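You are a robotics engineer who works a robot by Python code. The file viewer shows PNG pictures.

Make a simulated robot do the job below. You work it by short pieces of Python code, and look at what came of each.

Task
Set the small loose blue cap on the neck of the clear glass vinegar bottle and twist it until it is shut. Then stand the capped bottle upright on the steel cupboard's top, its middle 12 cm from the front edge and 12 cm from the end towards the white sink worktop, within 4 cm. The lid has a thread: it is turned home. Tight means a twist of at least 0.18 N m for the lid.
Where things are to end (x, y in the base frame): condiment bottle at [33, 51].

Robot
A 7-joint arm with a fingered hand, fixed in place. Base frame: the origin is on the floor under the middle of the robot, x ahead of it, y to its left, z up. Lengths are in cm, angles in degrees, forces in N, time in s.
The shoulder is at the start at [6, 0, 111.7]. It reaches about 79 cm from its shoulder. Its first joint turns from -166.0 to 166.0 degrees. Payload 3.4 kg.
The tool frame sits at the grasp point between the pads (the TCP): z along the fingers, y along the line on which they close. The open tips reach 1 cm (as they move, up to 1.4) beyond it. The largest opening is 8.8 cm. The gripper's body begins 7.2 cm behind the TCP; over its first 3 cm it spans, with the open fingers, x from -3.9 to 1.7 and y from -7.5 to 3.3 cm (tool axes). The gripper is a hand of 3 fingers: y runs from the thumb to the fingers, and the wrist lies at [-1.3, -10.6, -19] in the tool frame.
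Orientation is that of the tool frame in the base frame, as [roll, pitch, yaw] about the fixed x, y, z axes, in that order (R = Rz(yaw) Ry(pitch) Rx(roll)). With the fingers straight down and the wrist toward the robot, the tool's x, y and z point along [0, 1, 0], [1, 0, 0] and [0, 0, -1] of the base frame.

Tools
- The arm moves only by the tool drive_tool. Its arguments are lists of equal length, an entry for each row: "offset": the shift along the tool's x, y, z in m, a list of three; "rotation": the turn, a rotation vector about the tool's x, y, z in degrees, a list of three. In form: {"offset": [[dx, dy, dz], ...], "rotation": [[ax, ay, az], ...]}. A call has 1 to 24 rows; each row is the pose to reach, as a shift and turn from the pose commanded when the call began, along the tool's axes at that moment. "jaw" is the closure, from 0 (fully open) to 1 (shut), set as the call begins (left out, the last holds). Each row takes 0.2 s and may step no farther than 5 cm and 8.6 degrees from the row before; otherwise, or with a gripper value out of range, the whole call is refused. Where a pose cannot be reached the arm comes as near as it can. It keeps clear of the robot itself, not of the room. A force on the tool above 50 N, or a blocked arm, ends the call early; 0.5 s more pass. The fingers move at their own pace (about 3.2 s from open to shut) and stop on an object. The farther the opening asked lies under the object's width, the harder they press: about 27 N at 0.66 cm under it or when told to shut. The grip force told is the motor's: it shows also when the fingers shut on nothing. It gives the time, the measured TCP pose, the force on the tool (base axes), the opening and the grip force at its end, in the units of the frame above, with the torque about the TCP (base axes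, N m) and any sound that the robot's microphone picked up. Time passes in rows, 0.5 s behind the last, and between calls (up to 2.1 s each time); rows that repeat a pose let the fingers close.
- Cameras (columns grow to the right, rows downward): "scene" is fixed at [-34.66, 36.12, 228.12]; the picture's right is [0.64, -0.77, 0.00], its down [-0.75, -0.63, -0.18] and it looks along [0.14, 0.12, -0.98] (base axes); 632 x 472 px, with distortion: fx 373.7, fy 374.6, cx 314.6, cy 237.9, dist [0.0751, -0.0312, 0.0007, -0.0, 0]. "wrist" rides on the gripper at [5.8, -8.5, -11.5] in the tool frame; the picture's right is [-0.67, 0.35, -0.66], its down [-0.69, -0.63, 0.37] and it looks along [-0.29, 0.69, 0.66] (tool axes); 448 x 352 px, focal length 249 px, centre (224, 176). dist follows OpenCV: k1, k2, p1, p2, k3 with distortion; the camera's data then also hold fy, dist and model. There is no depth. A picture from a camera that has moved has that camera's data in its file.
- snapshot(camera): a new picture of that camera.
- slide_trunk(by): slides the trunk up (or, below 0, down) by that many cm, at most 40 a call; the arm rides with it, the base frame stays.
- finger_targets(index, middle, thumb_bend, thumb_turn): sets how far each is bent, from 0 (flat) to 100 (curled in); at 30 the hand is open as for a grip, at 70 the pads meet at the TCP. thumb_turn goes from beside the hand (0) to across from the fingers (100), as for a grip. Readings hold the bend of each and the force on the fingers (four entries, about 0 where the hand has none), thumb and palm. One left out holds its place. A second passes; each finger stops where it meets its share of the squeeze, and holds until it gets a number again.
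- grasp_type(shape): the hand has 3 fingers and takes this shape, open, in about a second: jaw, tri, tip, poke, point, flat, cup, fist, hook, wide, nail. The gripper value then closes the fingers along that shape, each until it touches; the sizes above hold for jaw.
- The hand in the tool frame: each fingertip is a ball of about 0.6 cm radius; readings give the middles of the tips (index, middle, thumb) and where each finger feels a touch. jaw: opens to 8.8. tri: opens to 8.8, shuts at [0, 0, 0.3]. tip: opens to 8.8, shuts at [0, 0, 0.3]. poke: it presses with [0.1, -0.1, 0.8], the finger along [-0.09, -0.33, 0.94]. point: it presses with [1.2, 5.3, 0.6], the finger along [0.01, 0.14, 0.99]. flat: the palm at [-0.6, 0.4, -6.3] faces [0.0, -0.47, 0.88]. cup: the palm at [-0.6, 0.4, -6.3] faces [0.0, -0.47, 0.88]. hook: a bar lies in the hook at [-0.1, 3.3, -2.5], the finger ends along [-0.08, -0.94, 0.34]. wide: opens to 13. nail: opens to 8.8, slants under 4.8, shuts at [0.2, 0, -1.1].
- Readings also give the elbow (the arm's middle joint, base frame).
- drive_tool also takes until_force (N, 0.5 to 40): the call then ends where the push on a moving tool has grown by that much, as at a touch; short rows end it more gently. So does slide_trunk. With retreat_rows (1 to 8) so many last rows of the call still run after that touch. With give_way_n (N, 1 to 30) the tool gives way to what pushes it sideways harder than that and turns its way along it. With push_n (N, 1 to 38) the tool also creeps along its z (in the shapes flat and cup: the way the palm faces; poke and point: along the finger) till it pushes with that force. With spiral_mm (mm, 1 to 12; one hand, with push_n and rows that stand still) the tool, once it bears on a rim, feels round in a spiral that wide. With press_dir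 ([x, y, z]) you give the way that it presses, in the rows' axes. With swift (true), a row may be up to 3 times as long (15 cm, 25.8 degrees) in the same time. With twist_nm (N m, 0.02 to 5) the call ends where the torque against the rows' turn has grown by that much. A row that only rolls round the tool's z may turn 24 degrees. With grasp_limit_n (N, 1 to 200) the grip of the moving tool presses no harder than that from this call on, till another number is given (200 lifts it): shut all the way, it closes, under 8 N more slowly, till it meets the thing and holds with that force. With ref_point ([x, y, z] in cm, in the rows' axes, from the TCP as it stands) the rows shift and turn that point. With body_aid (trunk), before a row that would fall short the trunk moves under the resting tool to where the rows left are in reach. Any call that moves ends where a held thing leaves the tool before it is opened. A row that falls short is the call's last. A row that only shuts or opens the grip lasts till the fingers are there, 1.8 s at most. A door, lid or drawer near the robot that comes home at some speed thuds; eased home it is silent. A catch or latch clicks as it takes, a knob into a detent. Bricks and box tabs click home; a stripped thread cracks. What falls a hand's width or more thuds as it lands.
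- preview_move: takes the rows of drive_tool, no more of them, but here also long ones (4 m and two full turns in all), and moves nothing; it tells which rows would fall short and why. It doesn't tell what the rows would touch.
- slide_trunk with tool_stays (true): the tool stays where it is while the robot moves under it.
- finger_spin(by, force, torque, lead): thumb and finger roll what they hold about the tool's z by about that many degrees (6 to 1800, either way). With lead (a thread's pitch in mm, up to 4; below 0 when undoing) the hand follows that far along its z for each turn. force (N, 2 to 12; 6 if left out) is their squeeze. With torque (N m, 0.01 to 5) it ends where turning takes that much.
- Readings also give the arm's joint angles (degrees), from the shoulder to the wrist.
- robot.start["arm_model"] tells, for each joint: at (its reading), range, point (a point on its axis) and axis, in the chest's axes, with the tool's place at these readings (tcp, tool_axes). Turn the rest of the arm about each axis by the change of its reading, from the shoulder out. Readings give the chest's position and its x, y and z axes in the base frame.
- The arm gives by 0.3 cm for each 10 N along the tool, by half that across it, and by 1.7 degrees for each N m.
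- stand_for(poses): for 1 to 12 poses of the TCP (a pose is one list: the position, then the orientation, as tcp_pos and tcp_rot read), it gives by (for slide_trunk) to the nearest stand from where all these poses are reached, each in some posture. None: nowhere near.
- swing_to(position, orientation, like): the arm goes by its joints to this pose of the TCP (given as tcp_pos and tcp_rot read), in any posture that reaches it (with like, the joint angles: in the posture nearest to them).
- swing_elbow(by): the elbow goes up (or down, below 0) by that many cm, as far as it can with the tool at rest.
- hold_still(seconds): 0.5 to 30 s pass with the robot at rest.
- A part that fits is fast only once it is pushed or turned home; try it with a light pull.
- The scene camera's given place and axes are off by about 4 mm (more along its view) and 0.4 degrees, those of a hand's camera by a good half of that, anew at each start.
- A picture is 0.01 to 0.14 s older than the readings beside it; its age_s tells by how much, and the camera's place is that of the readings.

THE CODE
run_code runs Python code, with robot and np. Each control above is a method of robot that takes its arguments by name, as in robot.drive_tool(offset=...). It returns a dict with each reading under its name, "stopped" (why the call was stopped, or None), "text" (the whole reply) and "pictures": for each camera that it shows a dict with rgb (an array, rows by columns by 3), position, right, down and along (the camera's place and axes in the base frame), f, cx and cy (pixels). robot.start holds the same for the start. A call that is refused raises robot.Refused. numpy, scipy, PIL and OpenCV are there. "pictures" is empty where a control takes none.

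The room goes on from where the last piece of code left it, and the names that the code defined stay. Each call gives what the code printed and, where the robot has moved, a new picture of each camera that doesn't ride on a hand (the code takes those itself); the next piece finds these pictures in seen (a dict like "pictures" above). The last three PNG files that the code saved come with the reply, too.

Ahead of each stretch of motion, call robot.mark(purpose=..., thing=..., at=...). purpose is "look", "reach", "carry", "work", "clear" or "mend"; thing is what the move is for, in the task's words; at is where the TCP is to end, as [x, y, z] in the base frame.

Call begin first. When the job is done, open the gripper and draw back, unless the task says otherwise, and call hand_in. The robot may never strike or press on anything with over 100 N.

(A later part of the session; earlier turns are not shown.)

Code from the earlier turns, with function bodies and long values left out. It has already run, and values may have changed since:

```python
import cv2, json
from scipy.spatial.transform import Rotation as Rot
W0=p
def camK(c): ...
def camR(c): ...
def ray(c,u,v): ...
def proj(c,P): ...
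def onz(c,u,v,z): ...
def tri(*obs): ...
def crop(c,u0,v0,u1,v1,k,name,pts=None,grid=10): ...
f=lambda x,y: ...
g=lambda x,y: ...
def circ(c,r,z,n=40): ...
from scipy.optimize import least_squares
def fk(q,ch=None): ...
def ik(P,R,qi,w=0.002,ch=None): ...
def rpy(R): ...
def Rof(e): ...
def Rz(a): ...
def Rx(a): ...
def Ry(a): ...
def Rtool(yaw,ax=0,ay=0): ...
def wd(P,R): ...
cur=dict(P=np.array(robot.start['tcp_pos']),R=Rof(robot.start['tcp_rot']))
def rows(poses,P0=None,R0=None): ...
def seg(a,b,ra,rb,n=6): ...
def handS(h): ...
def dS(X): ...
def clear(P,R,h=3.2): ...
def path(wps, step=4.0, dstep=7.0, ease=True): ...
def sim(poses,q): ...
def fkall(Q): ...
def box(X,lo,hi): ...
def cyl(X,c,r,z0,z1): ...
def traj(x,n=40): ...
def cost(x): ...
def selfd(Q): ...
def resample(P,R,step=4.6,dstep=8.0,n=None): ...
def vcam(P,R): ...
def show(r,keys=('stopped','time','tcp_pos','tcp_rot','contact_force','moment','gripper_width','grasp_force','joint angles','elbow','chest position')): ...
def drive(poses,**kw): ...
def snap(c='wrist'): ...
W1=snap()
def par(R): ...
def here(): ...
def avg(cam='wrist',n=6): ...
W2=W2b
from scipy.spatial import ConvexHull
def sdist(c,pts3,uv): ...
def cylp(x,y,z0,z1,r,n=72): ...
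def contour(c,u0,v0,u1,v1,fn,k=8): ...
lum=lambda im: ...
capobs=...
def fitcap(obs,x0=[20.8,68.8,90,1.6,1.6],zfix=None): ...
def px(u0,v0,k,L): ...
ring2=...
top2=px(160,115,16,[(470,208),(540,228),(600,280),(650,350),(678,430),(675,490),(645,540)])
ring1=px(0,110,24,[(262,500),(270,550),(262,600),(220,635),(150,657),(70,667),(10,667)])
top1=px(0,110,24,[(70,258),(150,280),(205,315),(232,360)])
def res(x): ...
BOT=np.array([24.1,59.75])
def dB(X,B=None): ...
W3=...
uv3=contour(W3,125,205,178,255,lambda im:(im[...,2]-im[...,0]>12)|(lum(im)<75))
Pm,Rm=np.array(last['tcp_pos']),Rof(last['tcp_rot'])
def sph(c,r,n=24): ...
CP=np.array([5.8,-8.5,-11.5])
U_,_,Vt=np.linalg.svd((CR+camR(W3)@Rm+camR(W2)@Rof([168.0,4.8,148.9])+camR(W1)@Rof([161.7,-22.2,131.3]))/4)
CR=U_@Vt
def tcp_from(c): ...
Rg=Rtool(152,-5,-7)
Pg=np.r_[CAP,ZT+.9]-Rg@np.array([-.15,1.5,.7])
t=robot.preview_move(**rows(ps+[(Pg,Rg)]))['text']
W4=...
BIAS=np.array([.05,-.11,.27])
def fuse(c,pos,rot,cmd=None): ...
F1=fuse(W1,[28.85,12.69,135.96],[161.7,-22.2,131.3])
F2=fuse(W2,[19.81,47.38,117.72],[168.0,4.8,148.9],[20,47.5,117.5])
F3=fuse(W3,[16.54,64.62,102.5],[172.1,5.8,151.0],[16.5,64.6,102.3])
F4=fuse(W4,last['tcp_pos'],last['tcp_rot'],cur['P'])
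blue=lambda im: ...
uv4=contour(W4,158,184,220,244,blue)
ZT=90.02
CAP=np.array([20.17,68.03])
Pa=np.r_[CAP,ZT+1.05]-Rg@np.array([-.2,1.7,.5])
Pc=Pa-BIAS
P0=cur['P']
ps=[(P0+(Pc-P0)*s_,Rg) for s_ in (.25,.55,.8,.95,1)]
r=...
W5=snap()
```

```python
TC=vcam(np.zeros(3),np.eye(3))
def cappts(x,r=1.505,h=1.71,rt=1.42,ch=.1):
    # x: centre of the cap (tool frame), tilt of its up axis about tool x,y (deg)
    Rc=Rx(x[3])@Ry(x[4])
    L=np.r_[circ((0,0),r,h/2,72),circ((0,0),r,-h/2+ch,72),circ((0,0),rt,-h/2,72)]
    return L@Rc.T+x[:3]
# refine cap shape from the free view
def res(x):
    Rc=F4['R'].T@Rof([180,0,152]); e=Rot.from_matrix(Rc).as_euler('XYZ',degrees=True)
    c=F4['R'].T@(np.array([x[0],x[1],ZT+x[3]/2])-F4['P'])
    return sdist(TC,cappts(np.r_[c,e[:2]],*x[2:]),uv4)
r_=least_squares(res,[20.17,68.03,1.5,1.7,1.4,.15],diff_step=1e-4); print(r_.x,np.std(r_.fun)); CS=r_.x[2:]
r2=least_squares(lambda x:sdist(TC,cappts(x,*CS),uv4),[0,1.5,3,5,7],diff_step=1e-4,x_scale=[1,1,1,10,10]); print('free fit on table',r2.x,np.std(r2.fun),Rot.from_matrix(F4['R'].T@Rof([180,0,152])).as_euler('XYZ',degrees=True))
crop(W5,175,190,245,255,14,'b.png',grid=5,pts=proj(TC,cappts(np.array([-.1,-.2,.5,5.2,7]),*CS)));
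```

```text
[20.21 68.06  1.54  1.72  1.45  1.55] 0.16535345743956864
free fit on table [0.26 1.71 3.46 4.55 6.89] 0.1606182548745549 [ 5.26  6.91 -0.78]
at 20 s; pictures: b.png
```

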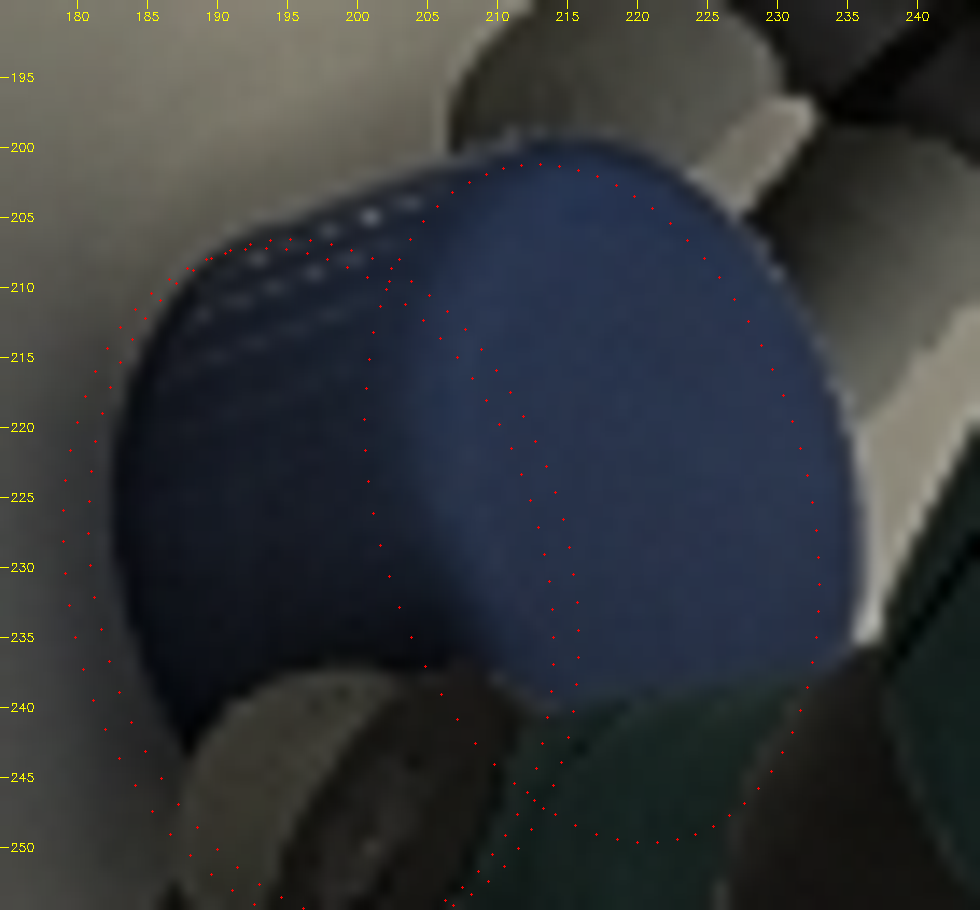

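```python
from scipy.ndimage import map_coordinates, gaussian_filter
def edges(c,x,vmax=233,rng=3.5):
    uv=proj(TC,cappts(x,*CS)); h=ConvexHull(uv); V=uv[h.vertices]; V=np.r_[V,V[:1]]
    L=np.r_[0,np.cumsum(np.linalg.norm(np.diff(V,axis=0),axis=1))]; s_=np.arange(0,L[-1],1.2)
    Pn=np.c_[np.interp(s_,L,V[:,0]),np.interp(s_,L,V[:,1])]; Tn=np.roll(Pn,-1,0)-np.roll(Pn,1,0); N=np.c_[Tn[:,1],-Tn[:,0]]; N/=np.linalg.norm(N,axis=1)[:,None]
    im=c['rgb'][...,0].astype(float); out=[]; tt=np.arange(-rng,rng+.01,.1)
    for p_,n_ in zip(Pn,N):
        if p_[1]>vmax+(6 if p_[0]<190 else 0): continue
        X=p_+tt[:,None]*n_; v=map_coordinates(im,[X[:,1],X[:,0]],order=3); g_=np.gradient(gaussian_filter(v,3))
        i=g_.argmax()
        if 2<i<len(tt)-3 and g_[i]>.5: out.append(X[i])
    return np.array(out)
def inhand(c,x,prior=None,**k):
    x=np.array(x,float)
    for it in range(3):
        uv=edges(c,x,rng=5 if it==0 else 2.5,**k)
        r_=least_squares(lambda y:np.r_[sdist(TC,cappts(y,*CS),uv),[] if prior is None else (y[:2]-prior)/.03],x,x_scale=[1,1,1,10,10],loss='soft_l1',f_scale=.4); x=r_.x
    return x,np.std(r_.fun),uv
xc,e,uv=inhand(W5,[-.15,-.15,.35,5.2,7]); print(xc,e)
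for i in range(2): print(inhand(snap(),xc)[:2])
print(inhand(W5,xc,prior=np.array([-.13,-.15]))[:2])
# neck refit with fused poses
def resn(x): return np.r_[sdist(F2,cylp(x[0],x[1],x[2]-.3,x[2],x[3]),ring2),sdist(F1,cylp(x[0],x[1],x[2]-.3,x[2],x[3]),ring1),sdist(F2,cylp(x[0],x[1],x[4]-1,x[4],x[5]),top2),sdist(F1,cylp(x[0],x[1],x[4]-1,x[4],x[5]),top1)]
r_=least_squares(resn,[25,60,111,1.6,112.5,1.3],diff_step=1e-4);print(r_.x)
for dy in range(-40,70,10):
    R=Rz(dy)@Rg; print(dy,round(wd(np.r_[BOT,113.6],R),1),round(wd(np.r_[BOT,115.3],R),1))
crop(W5,175,190,245,255,14,'b.png',grid=5,pts=uv);
```

```text
[-0.16 -0.04  0.34  6.26  6.83] 0.38984525323387953
(array([-0.14, -0.08,  0.29,  7.06,  7.27]), np.float64(0.3338976328753711))
(array([-0.15, -0.06,  0.32,  6.46,  7.11]), np.float64(0.38166536247390087))
(array([-0.12, -0.14,  0.22,  7.63,  7.81]), np.float64(0.39017047279660744))
[ 24.12  59.69 111.69   1.59 113.31   1.27]
-40 59.9 60.5
-30 58.1 58.7
-20 56.6 57.2
-10 55.4 56.0
0 54.5 55.2
10 54.0 54.7
20 54.0 54.6
30 54.4 55.0
40 55.2 55.8
50 56.3 56.9
60 57.8 58.4
at 20 s; pictures: b.png
```

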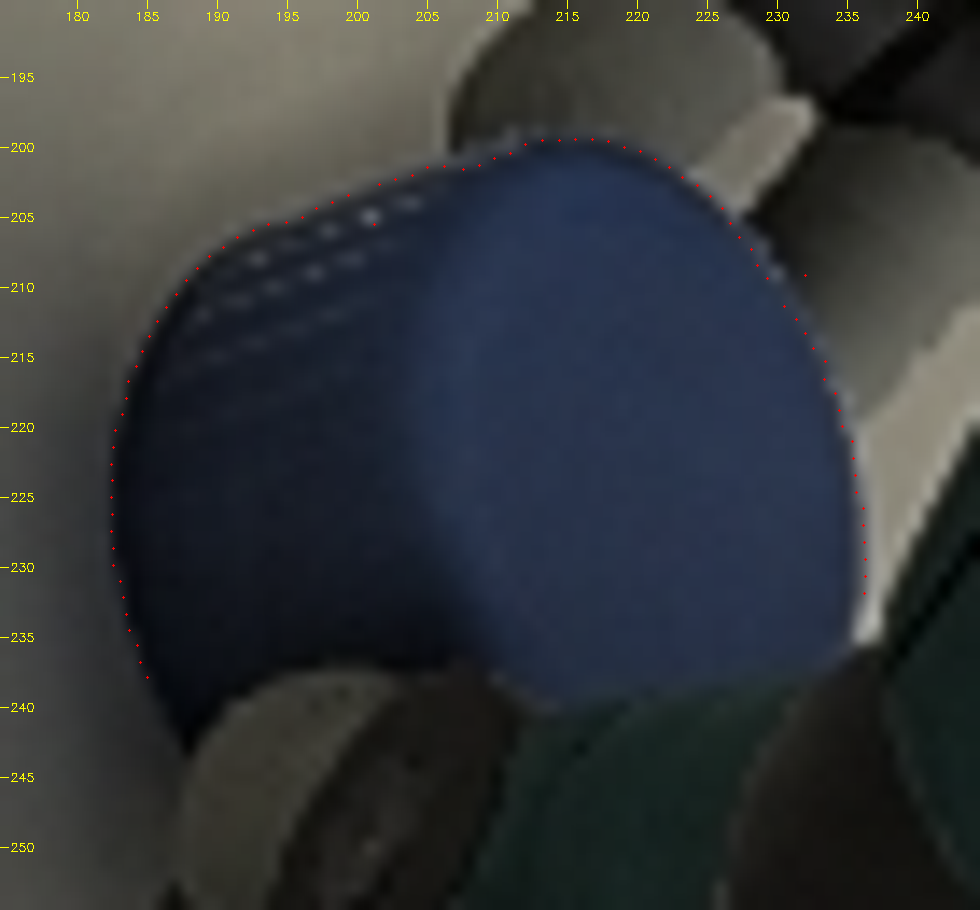

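```python
BOT=np.array([24.12,59.69]); NECK=np.r_[BOT,113.3]
robot.mark(purpose='carry',thing='small blue cap',at=[24.1,59.7,114.0])
ps=path([here(),[18.8,66.5,94,152,-5,-7],[17.6,65,100,152,-5,-7],[16.5,62,109,152,-5,-7],[17.2,59.6,115,153,-5,-7],[20.5,58.3,117.2,158,-5,-7]],step=3,dstep=6)
for P,R in ps: print(P,round(wd(P+BIAS,R),1),np.round(clear(P,R,2),1),proj(vcam(P,R),[NECK]).round().tolist())
t=robot.preview_move(**rows(ps))['text']; print(t)
if t.startswith('every') and min(clear(P,R,2)[0] for P,R in ps)>1.5:
    r=drive(ps); show(r); print(r['fingertips'],r['finger forces'])
    W6=snap(); F6=fuse(W6,r['tcp_pos'],r['tcp_rot'],cur['P']); print(tcp_from(W6)[0],cur['P'])
    crop(W6,130,140,290,300,6,'b.png',pts=proj(F6,np.r_[circ(BOT,1.27,113.31),circ(BOT,1.59,111.69)]));
    print(inhand(W6,xc)[:2])
```

```text
[18.95 66.64 92.62] 56.6 [1.8 4.8] [[1475.0, 436.0]]
[18.55 66.24 95.52] 56.2 [2.  7.2] [[939.0, 375.0]]
[17.96 65.52 98.32] 55.6 [2.5 7.8] [[680.0, 334.0]]
[ 17.4   64.65 101.1 ] 55.0 [3.2 8.5] [[536.0, 307.0]]
[ 17.    63.75 103.89] 54.5 [3.7 9.3] [[443.0, 290.0]]
[ 16.71  62.82 106.68] 54.2 [ 3.5 10.5] [[378.0, 276.0]]
[ 16.46  61.84 109.46] 54.0 [ 3.9 12.3] [[330.0, 265.0]]
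[ 16.35  60.8  112.22] 53.9 [ 4.  14.5] [[291.0, 256.0]]
[ 17.08  59.68 114.83] 53.8 [ 3.4 17. ] [[257.0, 247.0]]
[ 19.23  58.72 116.57] 53.7 [ 2.8 19.3] [[224.0, 238.0]]
[ 20.5  58.3 117.2] 53.6 [ 3.  20.4] [[209.0, 232.0]]
every row is in reach
fingertips at the last pose, as now bent (base frame): [[20.7, 60.0, 117.2], [22.1, 59.4, 117.4], [19.9, 56.4, 117.1]]
{'stopped': None, 'time': 22.8, 'tcp_pos': [20.49, 58.27, 117.21], 'tcp_rot': [174.7, 6.8, 157.3], 'contact_force': [-0.3, 0.0, 0.1], 'moment': [0.01, -0.04, -0.04], 'gripper_width': 2.42, 'grasp_force': 14.3, 'joint angles': [-87.4, 33.2, -14.3, 57.1, -5.9, 49.7, 10.5], 'elbow': [7.25, 17.04, 131.46], 'chest position': [-0.08, 0.15, 111.54]}
[[0.36, 1.69, 0.33], [-1.01, 1.56, 0.33], [0.06, -2.03, 0.19]] [9.1, 4.4, 0.1, 0.1, 12.9, 0.0]
[ 20.37  58.29 117.3 ] [ 20.5  58.3 117.2]
(array([-0.26,  0.08,  0.52,  2.9 ,  4.67]), np.float64(0.48487157711546564))
at 23 s; pictures: scene, b.png
```

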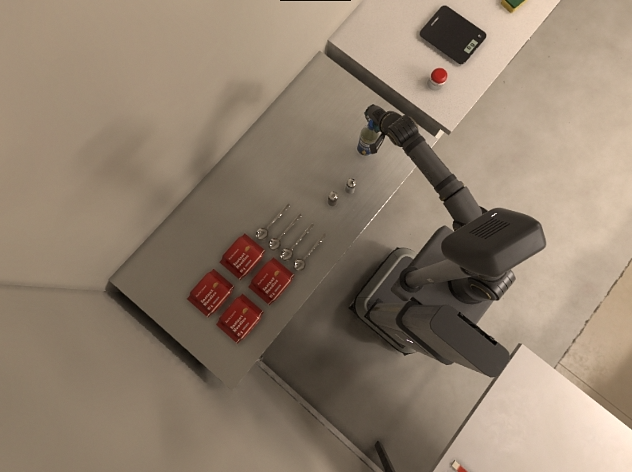

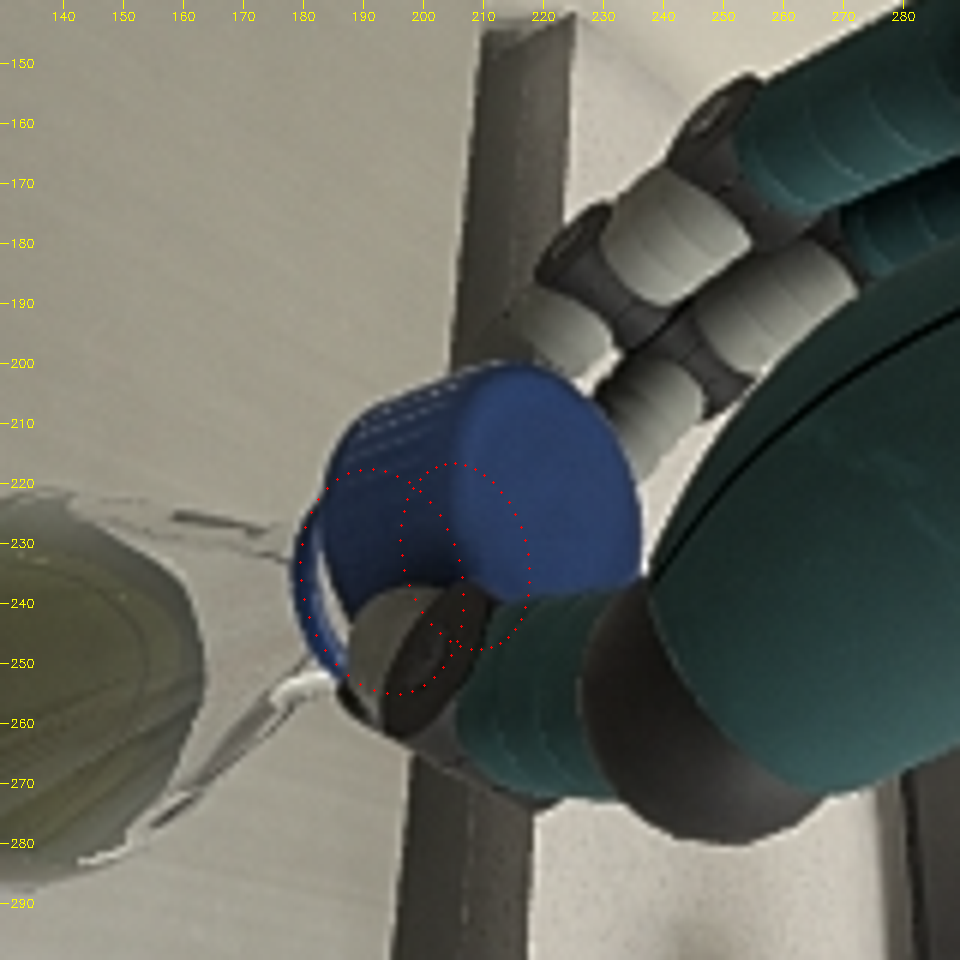

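```python
BIAS=np.array([.05,-.1,.2])
ps=path([here(),[23.85,59.8,117.0,163,-5,-7]],step=1.6,dstep=6)
print(robot.preview_move(**rows(ps))['text'])
r=drive(ps); show(r); print(r['fingertips'],r['finger forces'])
W7=snap(); F7=fuse(W7,r['tcp_pos'],r['tcp_rot'],cur['P']); print(tcp_from(W7)[0],cur['P'])
x7,e,uv=inhand(W7,xc); print(x7,e)
crop(W7,130,185,245,275,10,'b.png',grid=5,pts=np.r_[uv,proj(F7,np.r_[circ(BOT,1.27,113.31),circ(BOT,1.59,111.69)])]);
crop(W7,0,0,448,352,2,'a.png',grid=50);
```

```text
every row is in reach
fingertips at the last pose, as now bent (base frame): [[24.1, 61.5, 117.1], [25.4, 61.0, 117.2], [23.3, 57.9, 116.9]]
{'stopped': None, 'time': 24.0, 'tcp_pos': [24.03, 59.74, 117.16], 'tcp_rot': [175.1, 7.1, 162.3], 'contact_force': [0.3, -0.2, -0.3], 'moment': [-0.01, 0.02, 0.02], 'gripper_width': 2.42, 'grasp_force': 14.9, 'joint angles': [-78.6, 40.5, -9.3, 45.0, -0.3, 52.9, -1.1], 'elbow': [10.18, 19.12, 128.97], 'chest position': [-0.07, 0.16, 111.54]}
[[0.36, 1.69, 0.33], [-1.01, 1.56, 0.33], [0.06, -2.03, 0.19]] [9.2, 4.5, 0.0, 0.1, 12.9, 0.0]
[ 24.02  59.81 117.28] [ 23.85  59.8  117.  ]
[-0.25  0.05  0.51 -0.33  3.22] 0.7368432157734562
at 24 s; pictures: scene, b.png, a.png
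```

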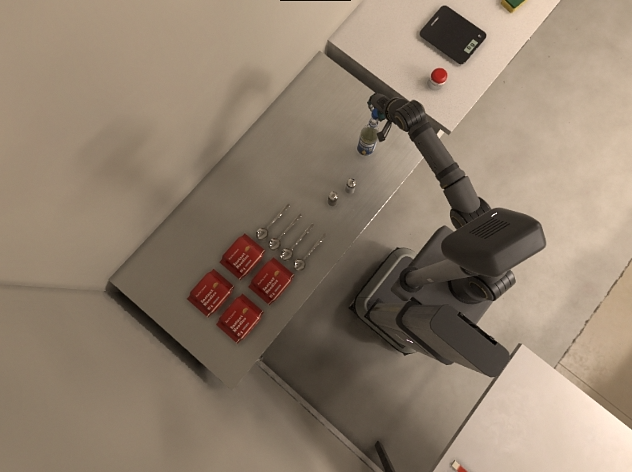

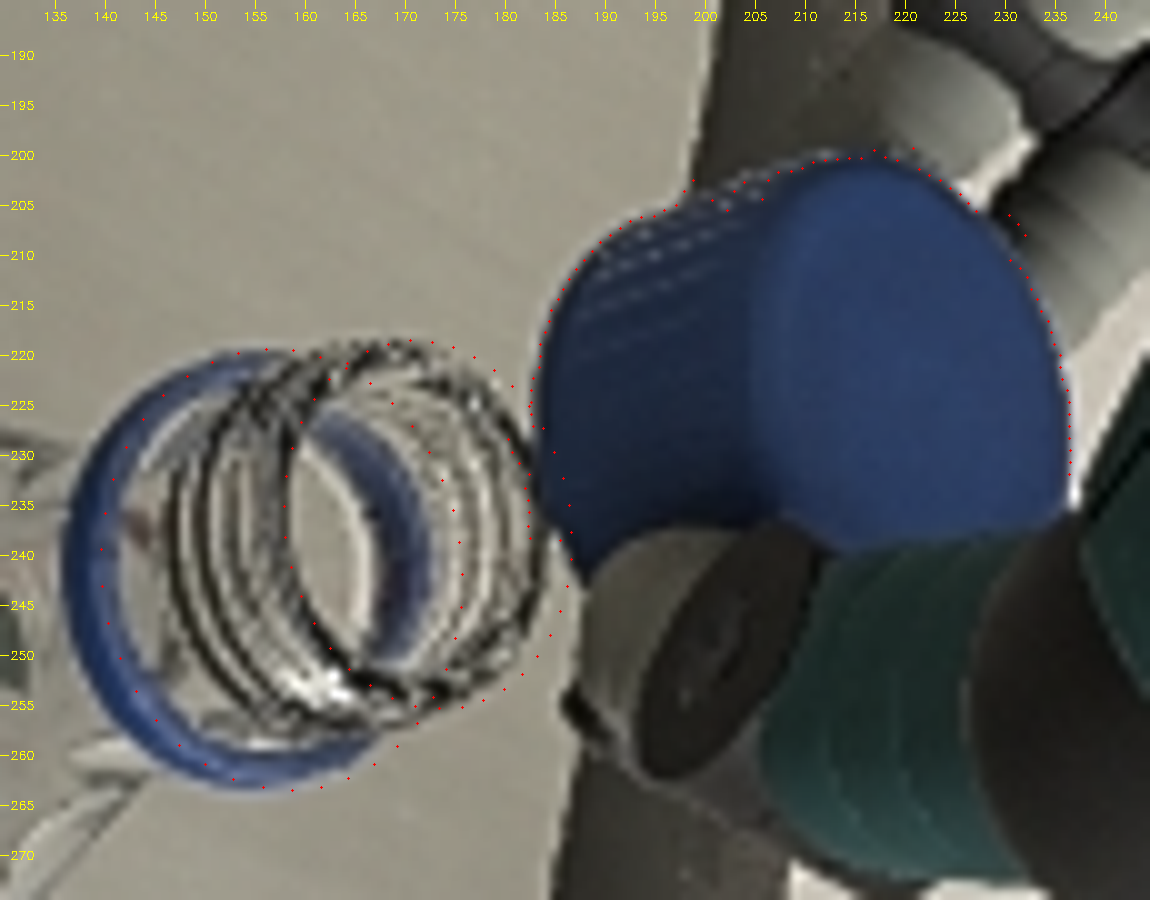

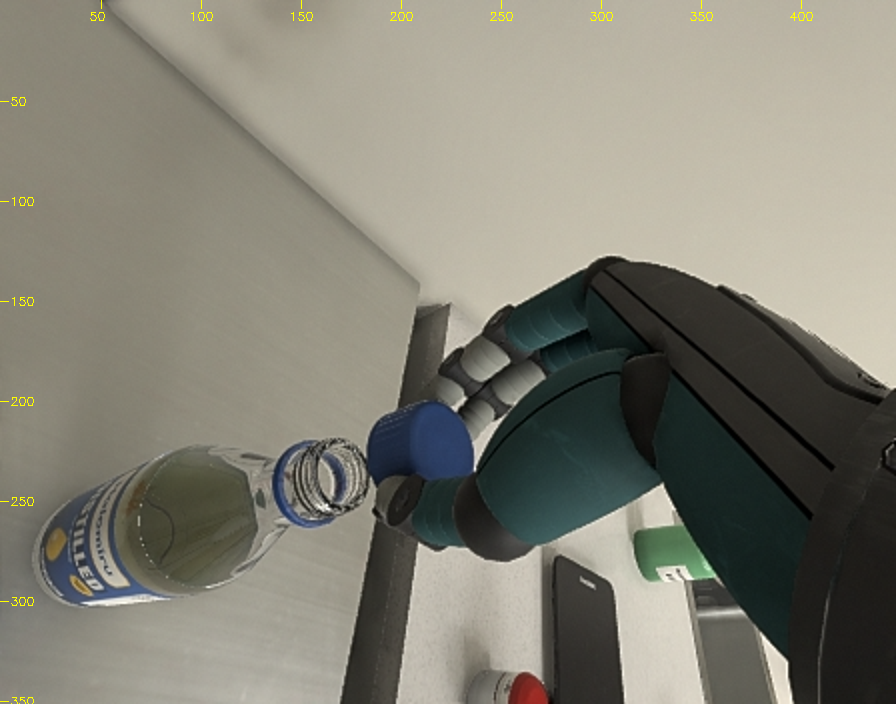

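```python
ring7=px(130,185,10,[(280,350),(230,352),(180,372),(130,415),(90,470),(66,530),(62,590),(74,660),(110,725),(160,768),(215,788),(270,790),(330,772),(365,748)])
top7=px(130,185,10,[(400,340),(445,352),(490,388),(525,440),(546,545),(540,600),(510,655),(465,695)])
Cc=np.array([-.19,-.04,.36])
def tcp_for(Cw,R): return np.array(Cw)-R@Cc-BIAS
R8=Rtool(196,-5,-7); P8=tcp_for([24.06,59.66,115.7],R8); print(P8,wd(P8+BIAS,R8))
ps=path([here(),[*P8,196,-5,-7]],step=1,dstep=7)
print(robot.preview_move(**rows(ps))['text'])
r=drive(ps); show(r); print(r['fingertips'],r['finger forces'])
W8=snap(); F8=fuse(W8,r['tcp_pos'],r['tcp_rot'],cur['P']); print(tcp_from(W8)[0],cur['P'])
crop(W8,130,185,245,275,10,'b.png',grid=5,pts=proj(F8,np.r_[circ(BOT,1.27,113.31),circ(BOT,1.59,111.69)]));
crop(W8,0,0,448,352,2,'a.png',grid=50);
```

```text
[ 23.78  59.71 115.84] 56.28973749301481
every row is in reach
fingertips at the last pose, as now bent (base frame): [[23.1, 61.2, 115.9], [24.5, 61.5, 116.0], [24.4, 57.7, 115.7]]
{'stopped': None, 'time': 26.3, 'tcp_pos': [24.06, 59.68, 116.17], 'tcp_rot': [174.9, 7.2, -164.7], 'contact_force': [0.5, 1.1, -0.5], 'moment': [-0.01, 0.02, 0.0], 'gripper_width': 2.39, 'grasp_force': 13.9, 'joint angles': [-62.5, 46.1, 10.7, 37.7, 14.2, 59.4, -43.8], 'elbow': [15.44, 18.83, 127.16], 'chest position': [-0.06, 0.16, 111.54]}
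[[0.4, 1.6, 0.32], [-0.9, 1.55, 0.43], [0.0, -2.1, 0.2]] [9.1, 4.7, 0.0, 0.1, 12.6, 0.0]
[ 24.17  59.58 116.15] [ 23.78  59.71 115.84]
at 26 s; pictures: scene, b.png, a.png
```

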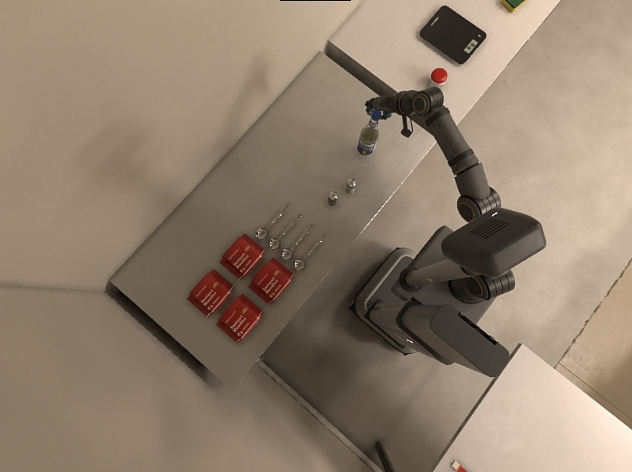

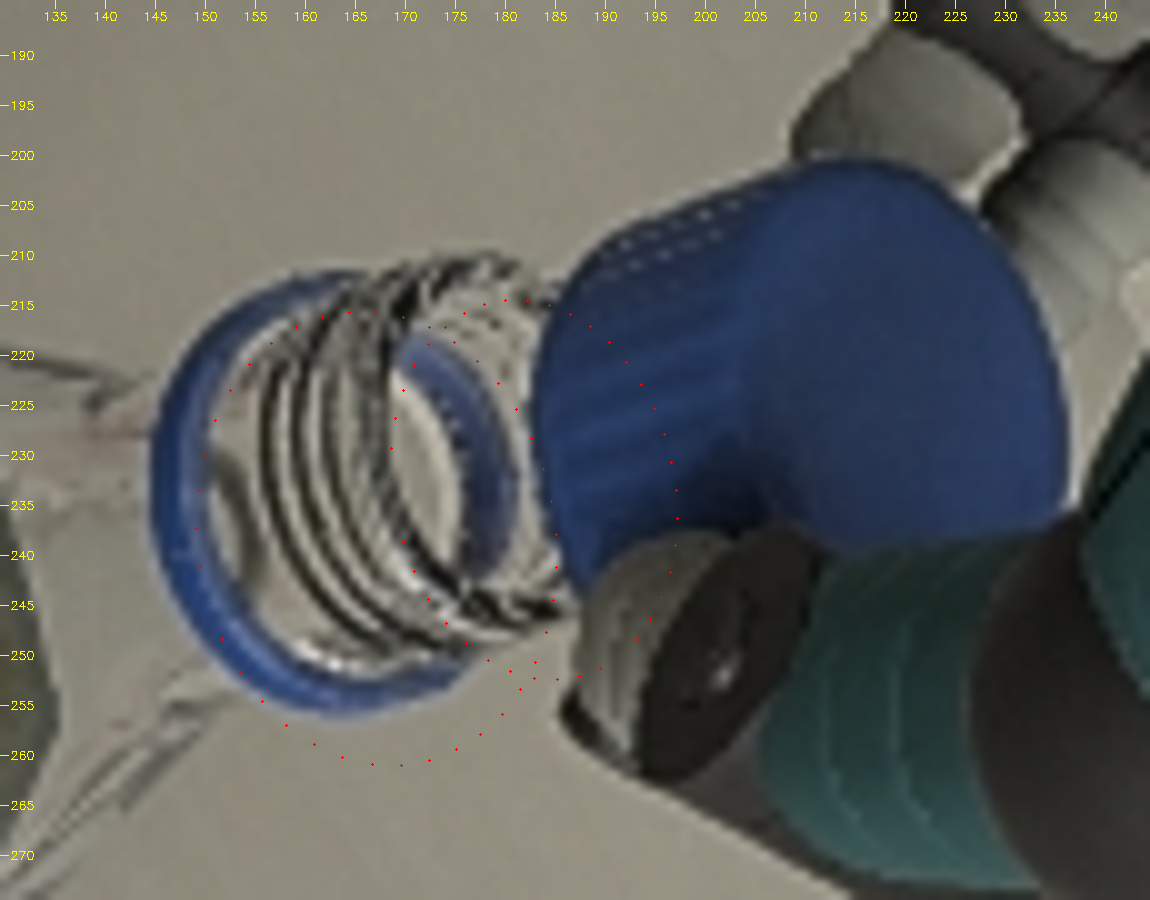

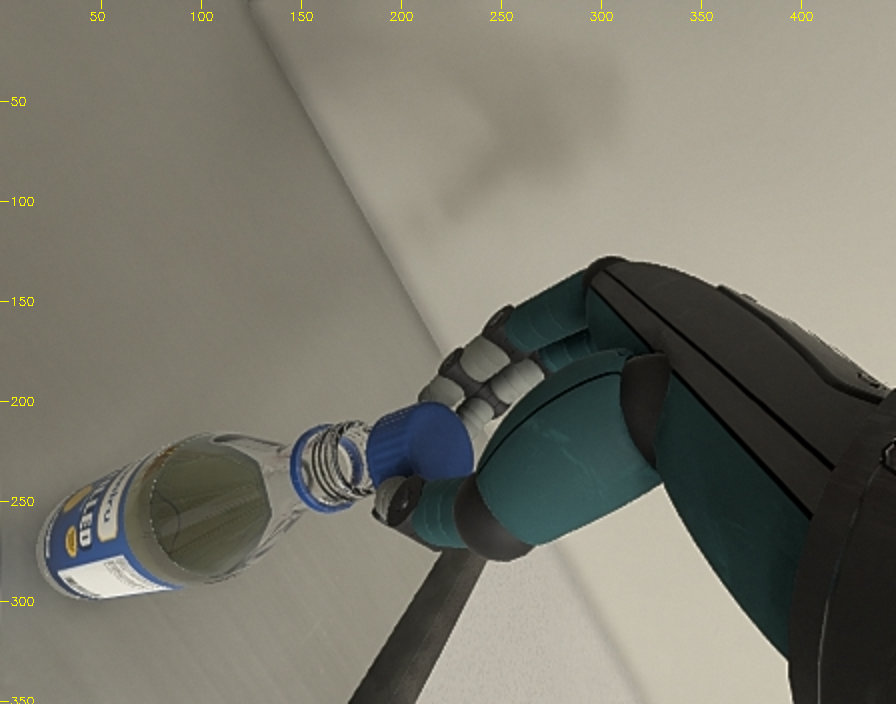

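```python
def edges3(c,pts3,keep,rng=3,stepl=1.3,chan=None,thr=.6):
    uv=proj(c,pts3); h=ConvexHull(uv); V=uv[h.vertices]; V=np.r_[V,V[:1]]
    L=np.r_[0,np.cumsum(np.linalg.norm(np.diff(V,axis=0),axis=1))]; s_=np.arange(0,L[-1],stepl)
    Pn=np.c_[np.interp(s_,L,V[:,0]),np.interp(s_,L,V[:,1])]; Tn=np.roll(Pn,-1,0)-np.roll(Pn,1,0); N=np.c_[Tn[:,1],-Tn[:,0]]; N/=np.linalg.norm(N,axis=1)[:,None]
    im=lum(c['rgb'].astype(float)); out=[]; tt=np.arange(-rng,rng+.01,.1)
    for p_,n_ in zip(Pn,N):
        if not keep(*p_): continue
        X=p_+tt[:,None]*n_; v=map_coordinates(im,[X[:,1],X[:,0]],order=3,mode='nearest'); g_=np.gradient(gaussian_filter(v,3))
        i=g_.argmax()
        if 2<i<len(tt)-3 and g_[i]>thr: out.append(X[i])
    return np.array(out)
ring8=px(130,185,10,[(350,270),(300,275),(245,302),(195,350),(162,410),(150,490),(160,570),(195,640),(250,690),(320,715),(390,712),(450,688)])
def fitring(c,uv,h=.3):
    r_=least_squares(lambda x:sdist(c,cylp(x[0],x[1],x[2]-h,x[2],1.55),uv),[24,59.7,111.7],diff_step=1e-4); return r_.x,np.std(r_.fun)
RO={}
for n,c,uv,keep in (('2',F2,ring2,lambda u,v:(u<178 and v<150) or v>154),('7',F7,ring7,lambda u,v:u<154 or (v>257 and u<166)),('8',F8,ring8,lambda u,v:u<164 or (v>252 and u<175))):
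    x,_=fitring(c,uv); e_=edges3(c,cylp(x[0],x[1],x[2]-.3,x[2],1.55),keep,rng=2); RO[n]=e_; print(n,len(e_),[fitring(c,e_,h) for h in (.2,.3,.4)])
TC8=dict(TC,rgb=W8['rgb']); ce8=edges3(TC8,cappts(xc,*CS),lambda u,v:(v<212 or (u>200 and v<233) or (u<190 and 222<v<240)),rng=2.5)
r_=least_squares(lambda y:sdist(TC,cappts(y,*CS),ce8),xc,x_scale=[1,1,1,10,10],loss='soft_l1',f_scale=.3); print(r_.x,np.std(r_.fun))
x4=np.r_[20.21,68.06]
ce4=edges3(F4,np.r_[circ(x4,1.54,ZT),circ(x4,1.45,ZT+1.72)],lambda u,v:True,rng=2)
crop(W8,130,185,245,275,10,'b.png',grid=5,pts=np.r_[RO['8'],ce8]);
crop(W8,10,205,150,310,8,'a.png');crop(W7,10,205,150,310,8,'c.png');
```

```text
2 33 [(array([ 23.94,  59.49, 111.79]), np.float64(0.6558475738810846)), (array([ 24.08,  59.66, 111.72]), np.float64(0.621854686086544)), (array([ 24.25,  59.85, 111.64]), np.float64(0.5966595387140278))]
7 59 [(array([ 23.96,  59.64, 111.61]), np.float64(0.17658548760368795)), (array([ 24.  ,  59.67, 111.64]), np.float64(0.1547497432188711)), (array([ 24.03,  59.69, 111.68]), np.float64(0.15076152763140319))]
8 60 [(array([ 23.76,  59.8 , 111.49]), np.float64(0.17685080710898698)), (array([ 23.78,  59.85, 111.51]), np.float64(0.1386396279125259)), (array([ 23.79,  59.89, 111.55]), np.float64(0.12202533190994233))]
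[-0.25  0.08  0.55  1.51  2.63] 0.5269672970459394
at 26 s; pictures: b.png, a.png, c.png
```

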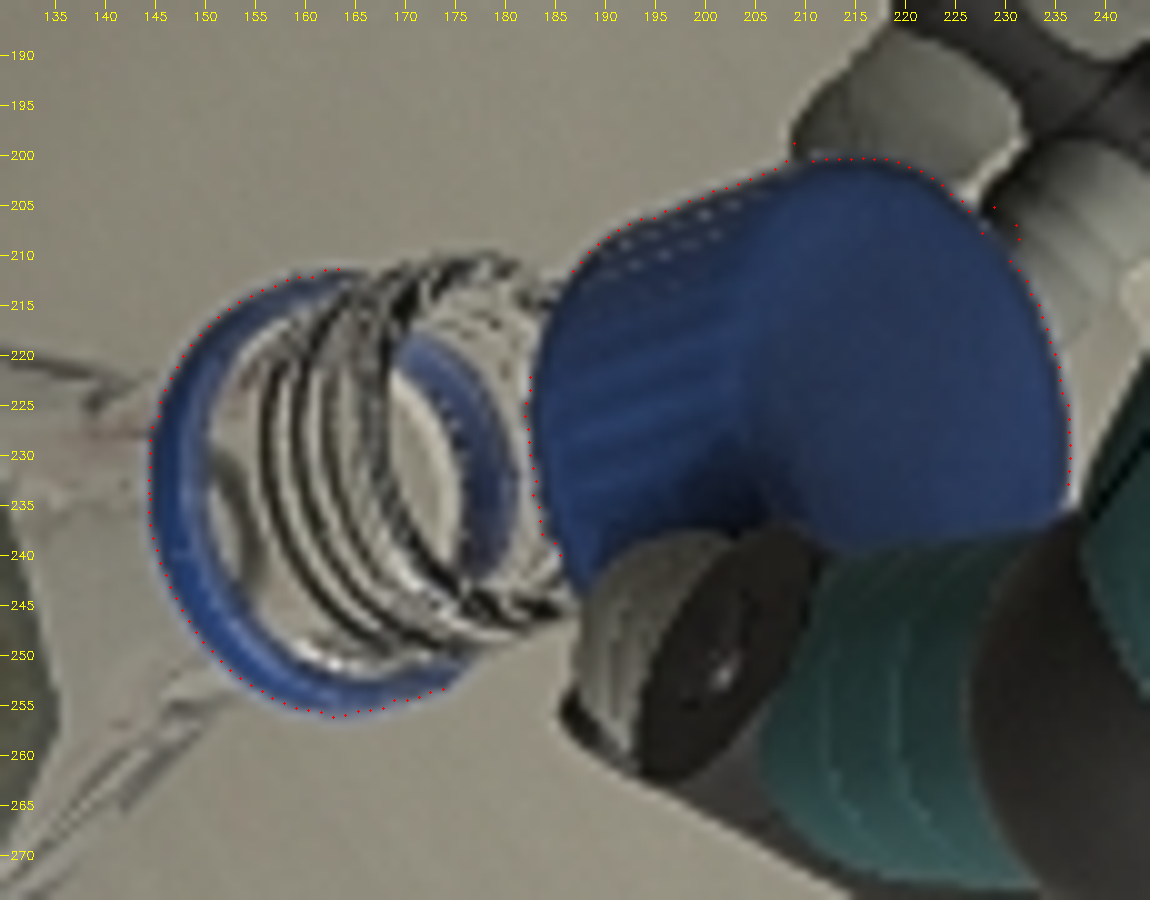

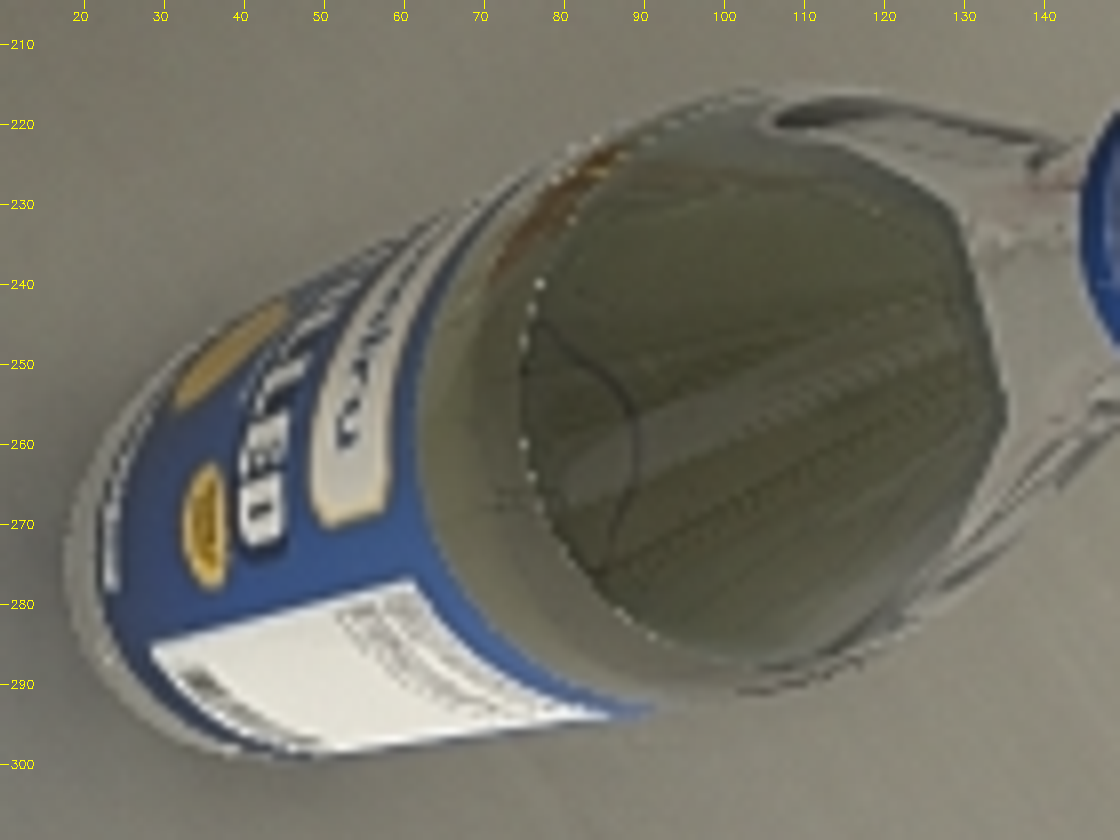

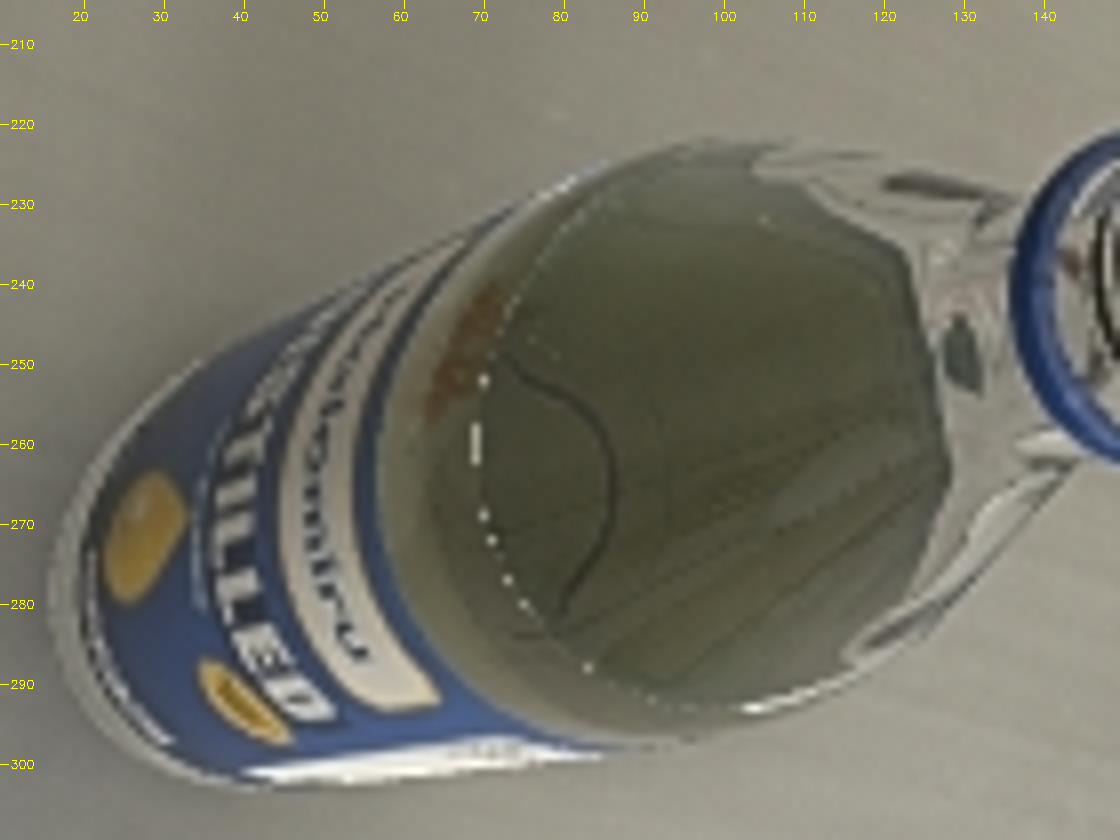

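```python
G={}
G[0]=fuse(W0,robot.start['tcp_pos'],robot.start['tcp_rot']); G[1]=F1
G[2]=fuse(W2,[19.81,47.38,117.72],[168.0,4.8,148.9]); G[3]=fuse(W3,[16.54,64.62,102.5],[172.1,5.8,151.0]); G[4]=fuse(W4,[19.15,66.41,94.13],[174.7,6.9,151.2])
G[5]=fuse(W5,[19.25,66.59,91.35],[174.7,6.9,151.2]); G[6]=fuse(W6,[20.49,58.27,117.21],[174.7,6.8,157.3]); G[7]=fuse(W7,[24.03,59.74,117.16],[175.1,7.1,162.3]); G[8]=fuse(W8,[24.06,59.68,116.17],[174.9,7.2,-164.7])
def labeledges(c,B,rl,z0,z1,rng=4):
    im=c['rgb'].astype(float); bl=im[...,2]-im[...,0]
    hand=cv2.dilate(((lum(im)<55)&(im[...,2]-im[...,1]<8)).astype(np.uint8),np.ones((5,5)))
    d=c['position'][:2]-B; a0=np.arctan2(d[1],d[0]); am=np.arccos(rl/np.linalg.norm(d)); out=[]
    P3=lambda a,z,r=rl:np.array([B[0]+r*np.cos(a),B[1]+r*np.sin(a),z])
    cand=[('b',P3(a,z0),P3(a+.01,z0),P3(a,z0-.3)) for a in a0+np.linspace(-am*.9,am*.9,30)]+[('t',P3(a,z1),P3(a+.01,z1),P3(a,z1+.3)) for a in a0+np.linspace(-am*.9,am*.9,30)]
    cand+=[('s',P3(a0+s_*am,z),P3(a0+s_*am,z+.1),P3(a0+s_*am,z,rl+.2)) for s_ in(-1,1) for z in np.linspace(z0+.5,z1-.5,12)]
    tt=np.arange(-rng,rng+.01,.1)
    for k,A,A2,O in cand:
        a,a2,o=proj(c,[A,A2,O])
        if not(4<a[0]<443 and 4<a[1]<347): continue
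        t_=a2-a;n_=np.array([t_[1],-t_[0]]);n_/=np.linalg.norm(n_);n_*=np.sign(n_@(o-a))
        X=a+tt[:,None]*n_
        v=map_coordinates(bl,[X[:,1],X[:,0]],order=3,mode='nearest'); g_=-np.gradient(gaussian_filter(v,5)); i=g_.argmax()
        if not(3<i<len(tt)-4 and g_[i]>.9): continue
        X=X[i]+np.arange(-1.5,1.51,.1)[:,None]*n_; v=map_coordinates(im[...,0],[X[:,1],X[:,0]],order=3,mode='nearest'); g_=np.gradient(gaussian_filter(v,2)); i=g_.argmax()
        if 1<i<len(X)-2 and g_[i]>1.2: out.append((k,*X[i]))
    return out
def labres(c,E,B,rl,z0,z1):
    o=[]
    for k,z in (('b',z0),('t',z1)):
        uv=[e[1:] for e in E if e[0]==k]
        if uv: o.append(sdist(c,circ(B,rl,z,120),uv))
    uv=[e[1:] for e in E if e[0]=='s']
    if uv: o.append(sdist(c,cylp(*B,z0,z1,rl,120),uv))
    return np.concatenate(o) if o else np.zeros(0)
for k in (2,7,8):
    pass
crop(W2,55,150,160,240,9,'a.png',pts=proj(G[2],np.r_[circ([24.05,59.75],3.2,91.3),circ([24.05,59.75],3.2,101.3)]));
crop(W8,10,205,150,310,8,'b.png',pts=proj(G[8],np.r_[circ([24.0,59.8],3.2,91.3),circ([24.0,59.8],3.2,101.3)]));
```

```text
at 26 s; pictures: a.png, b.png
```

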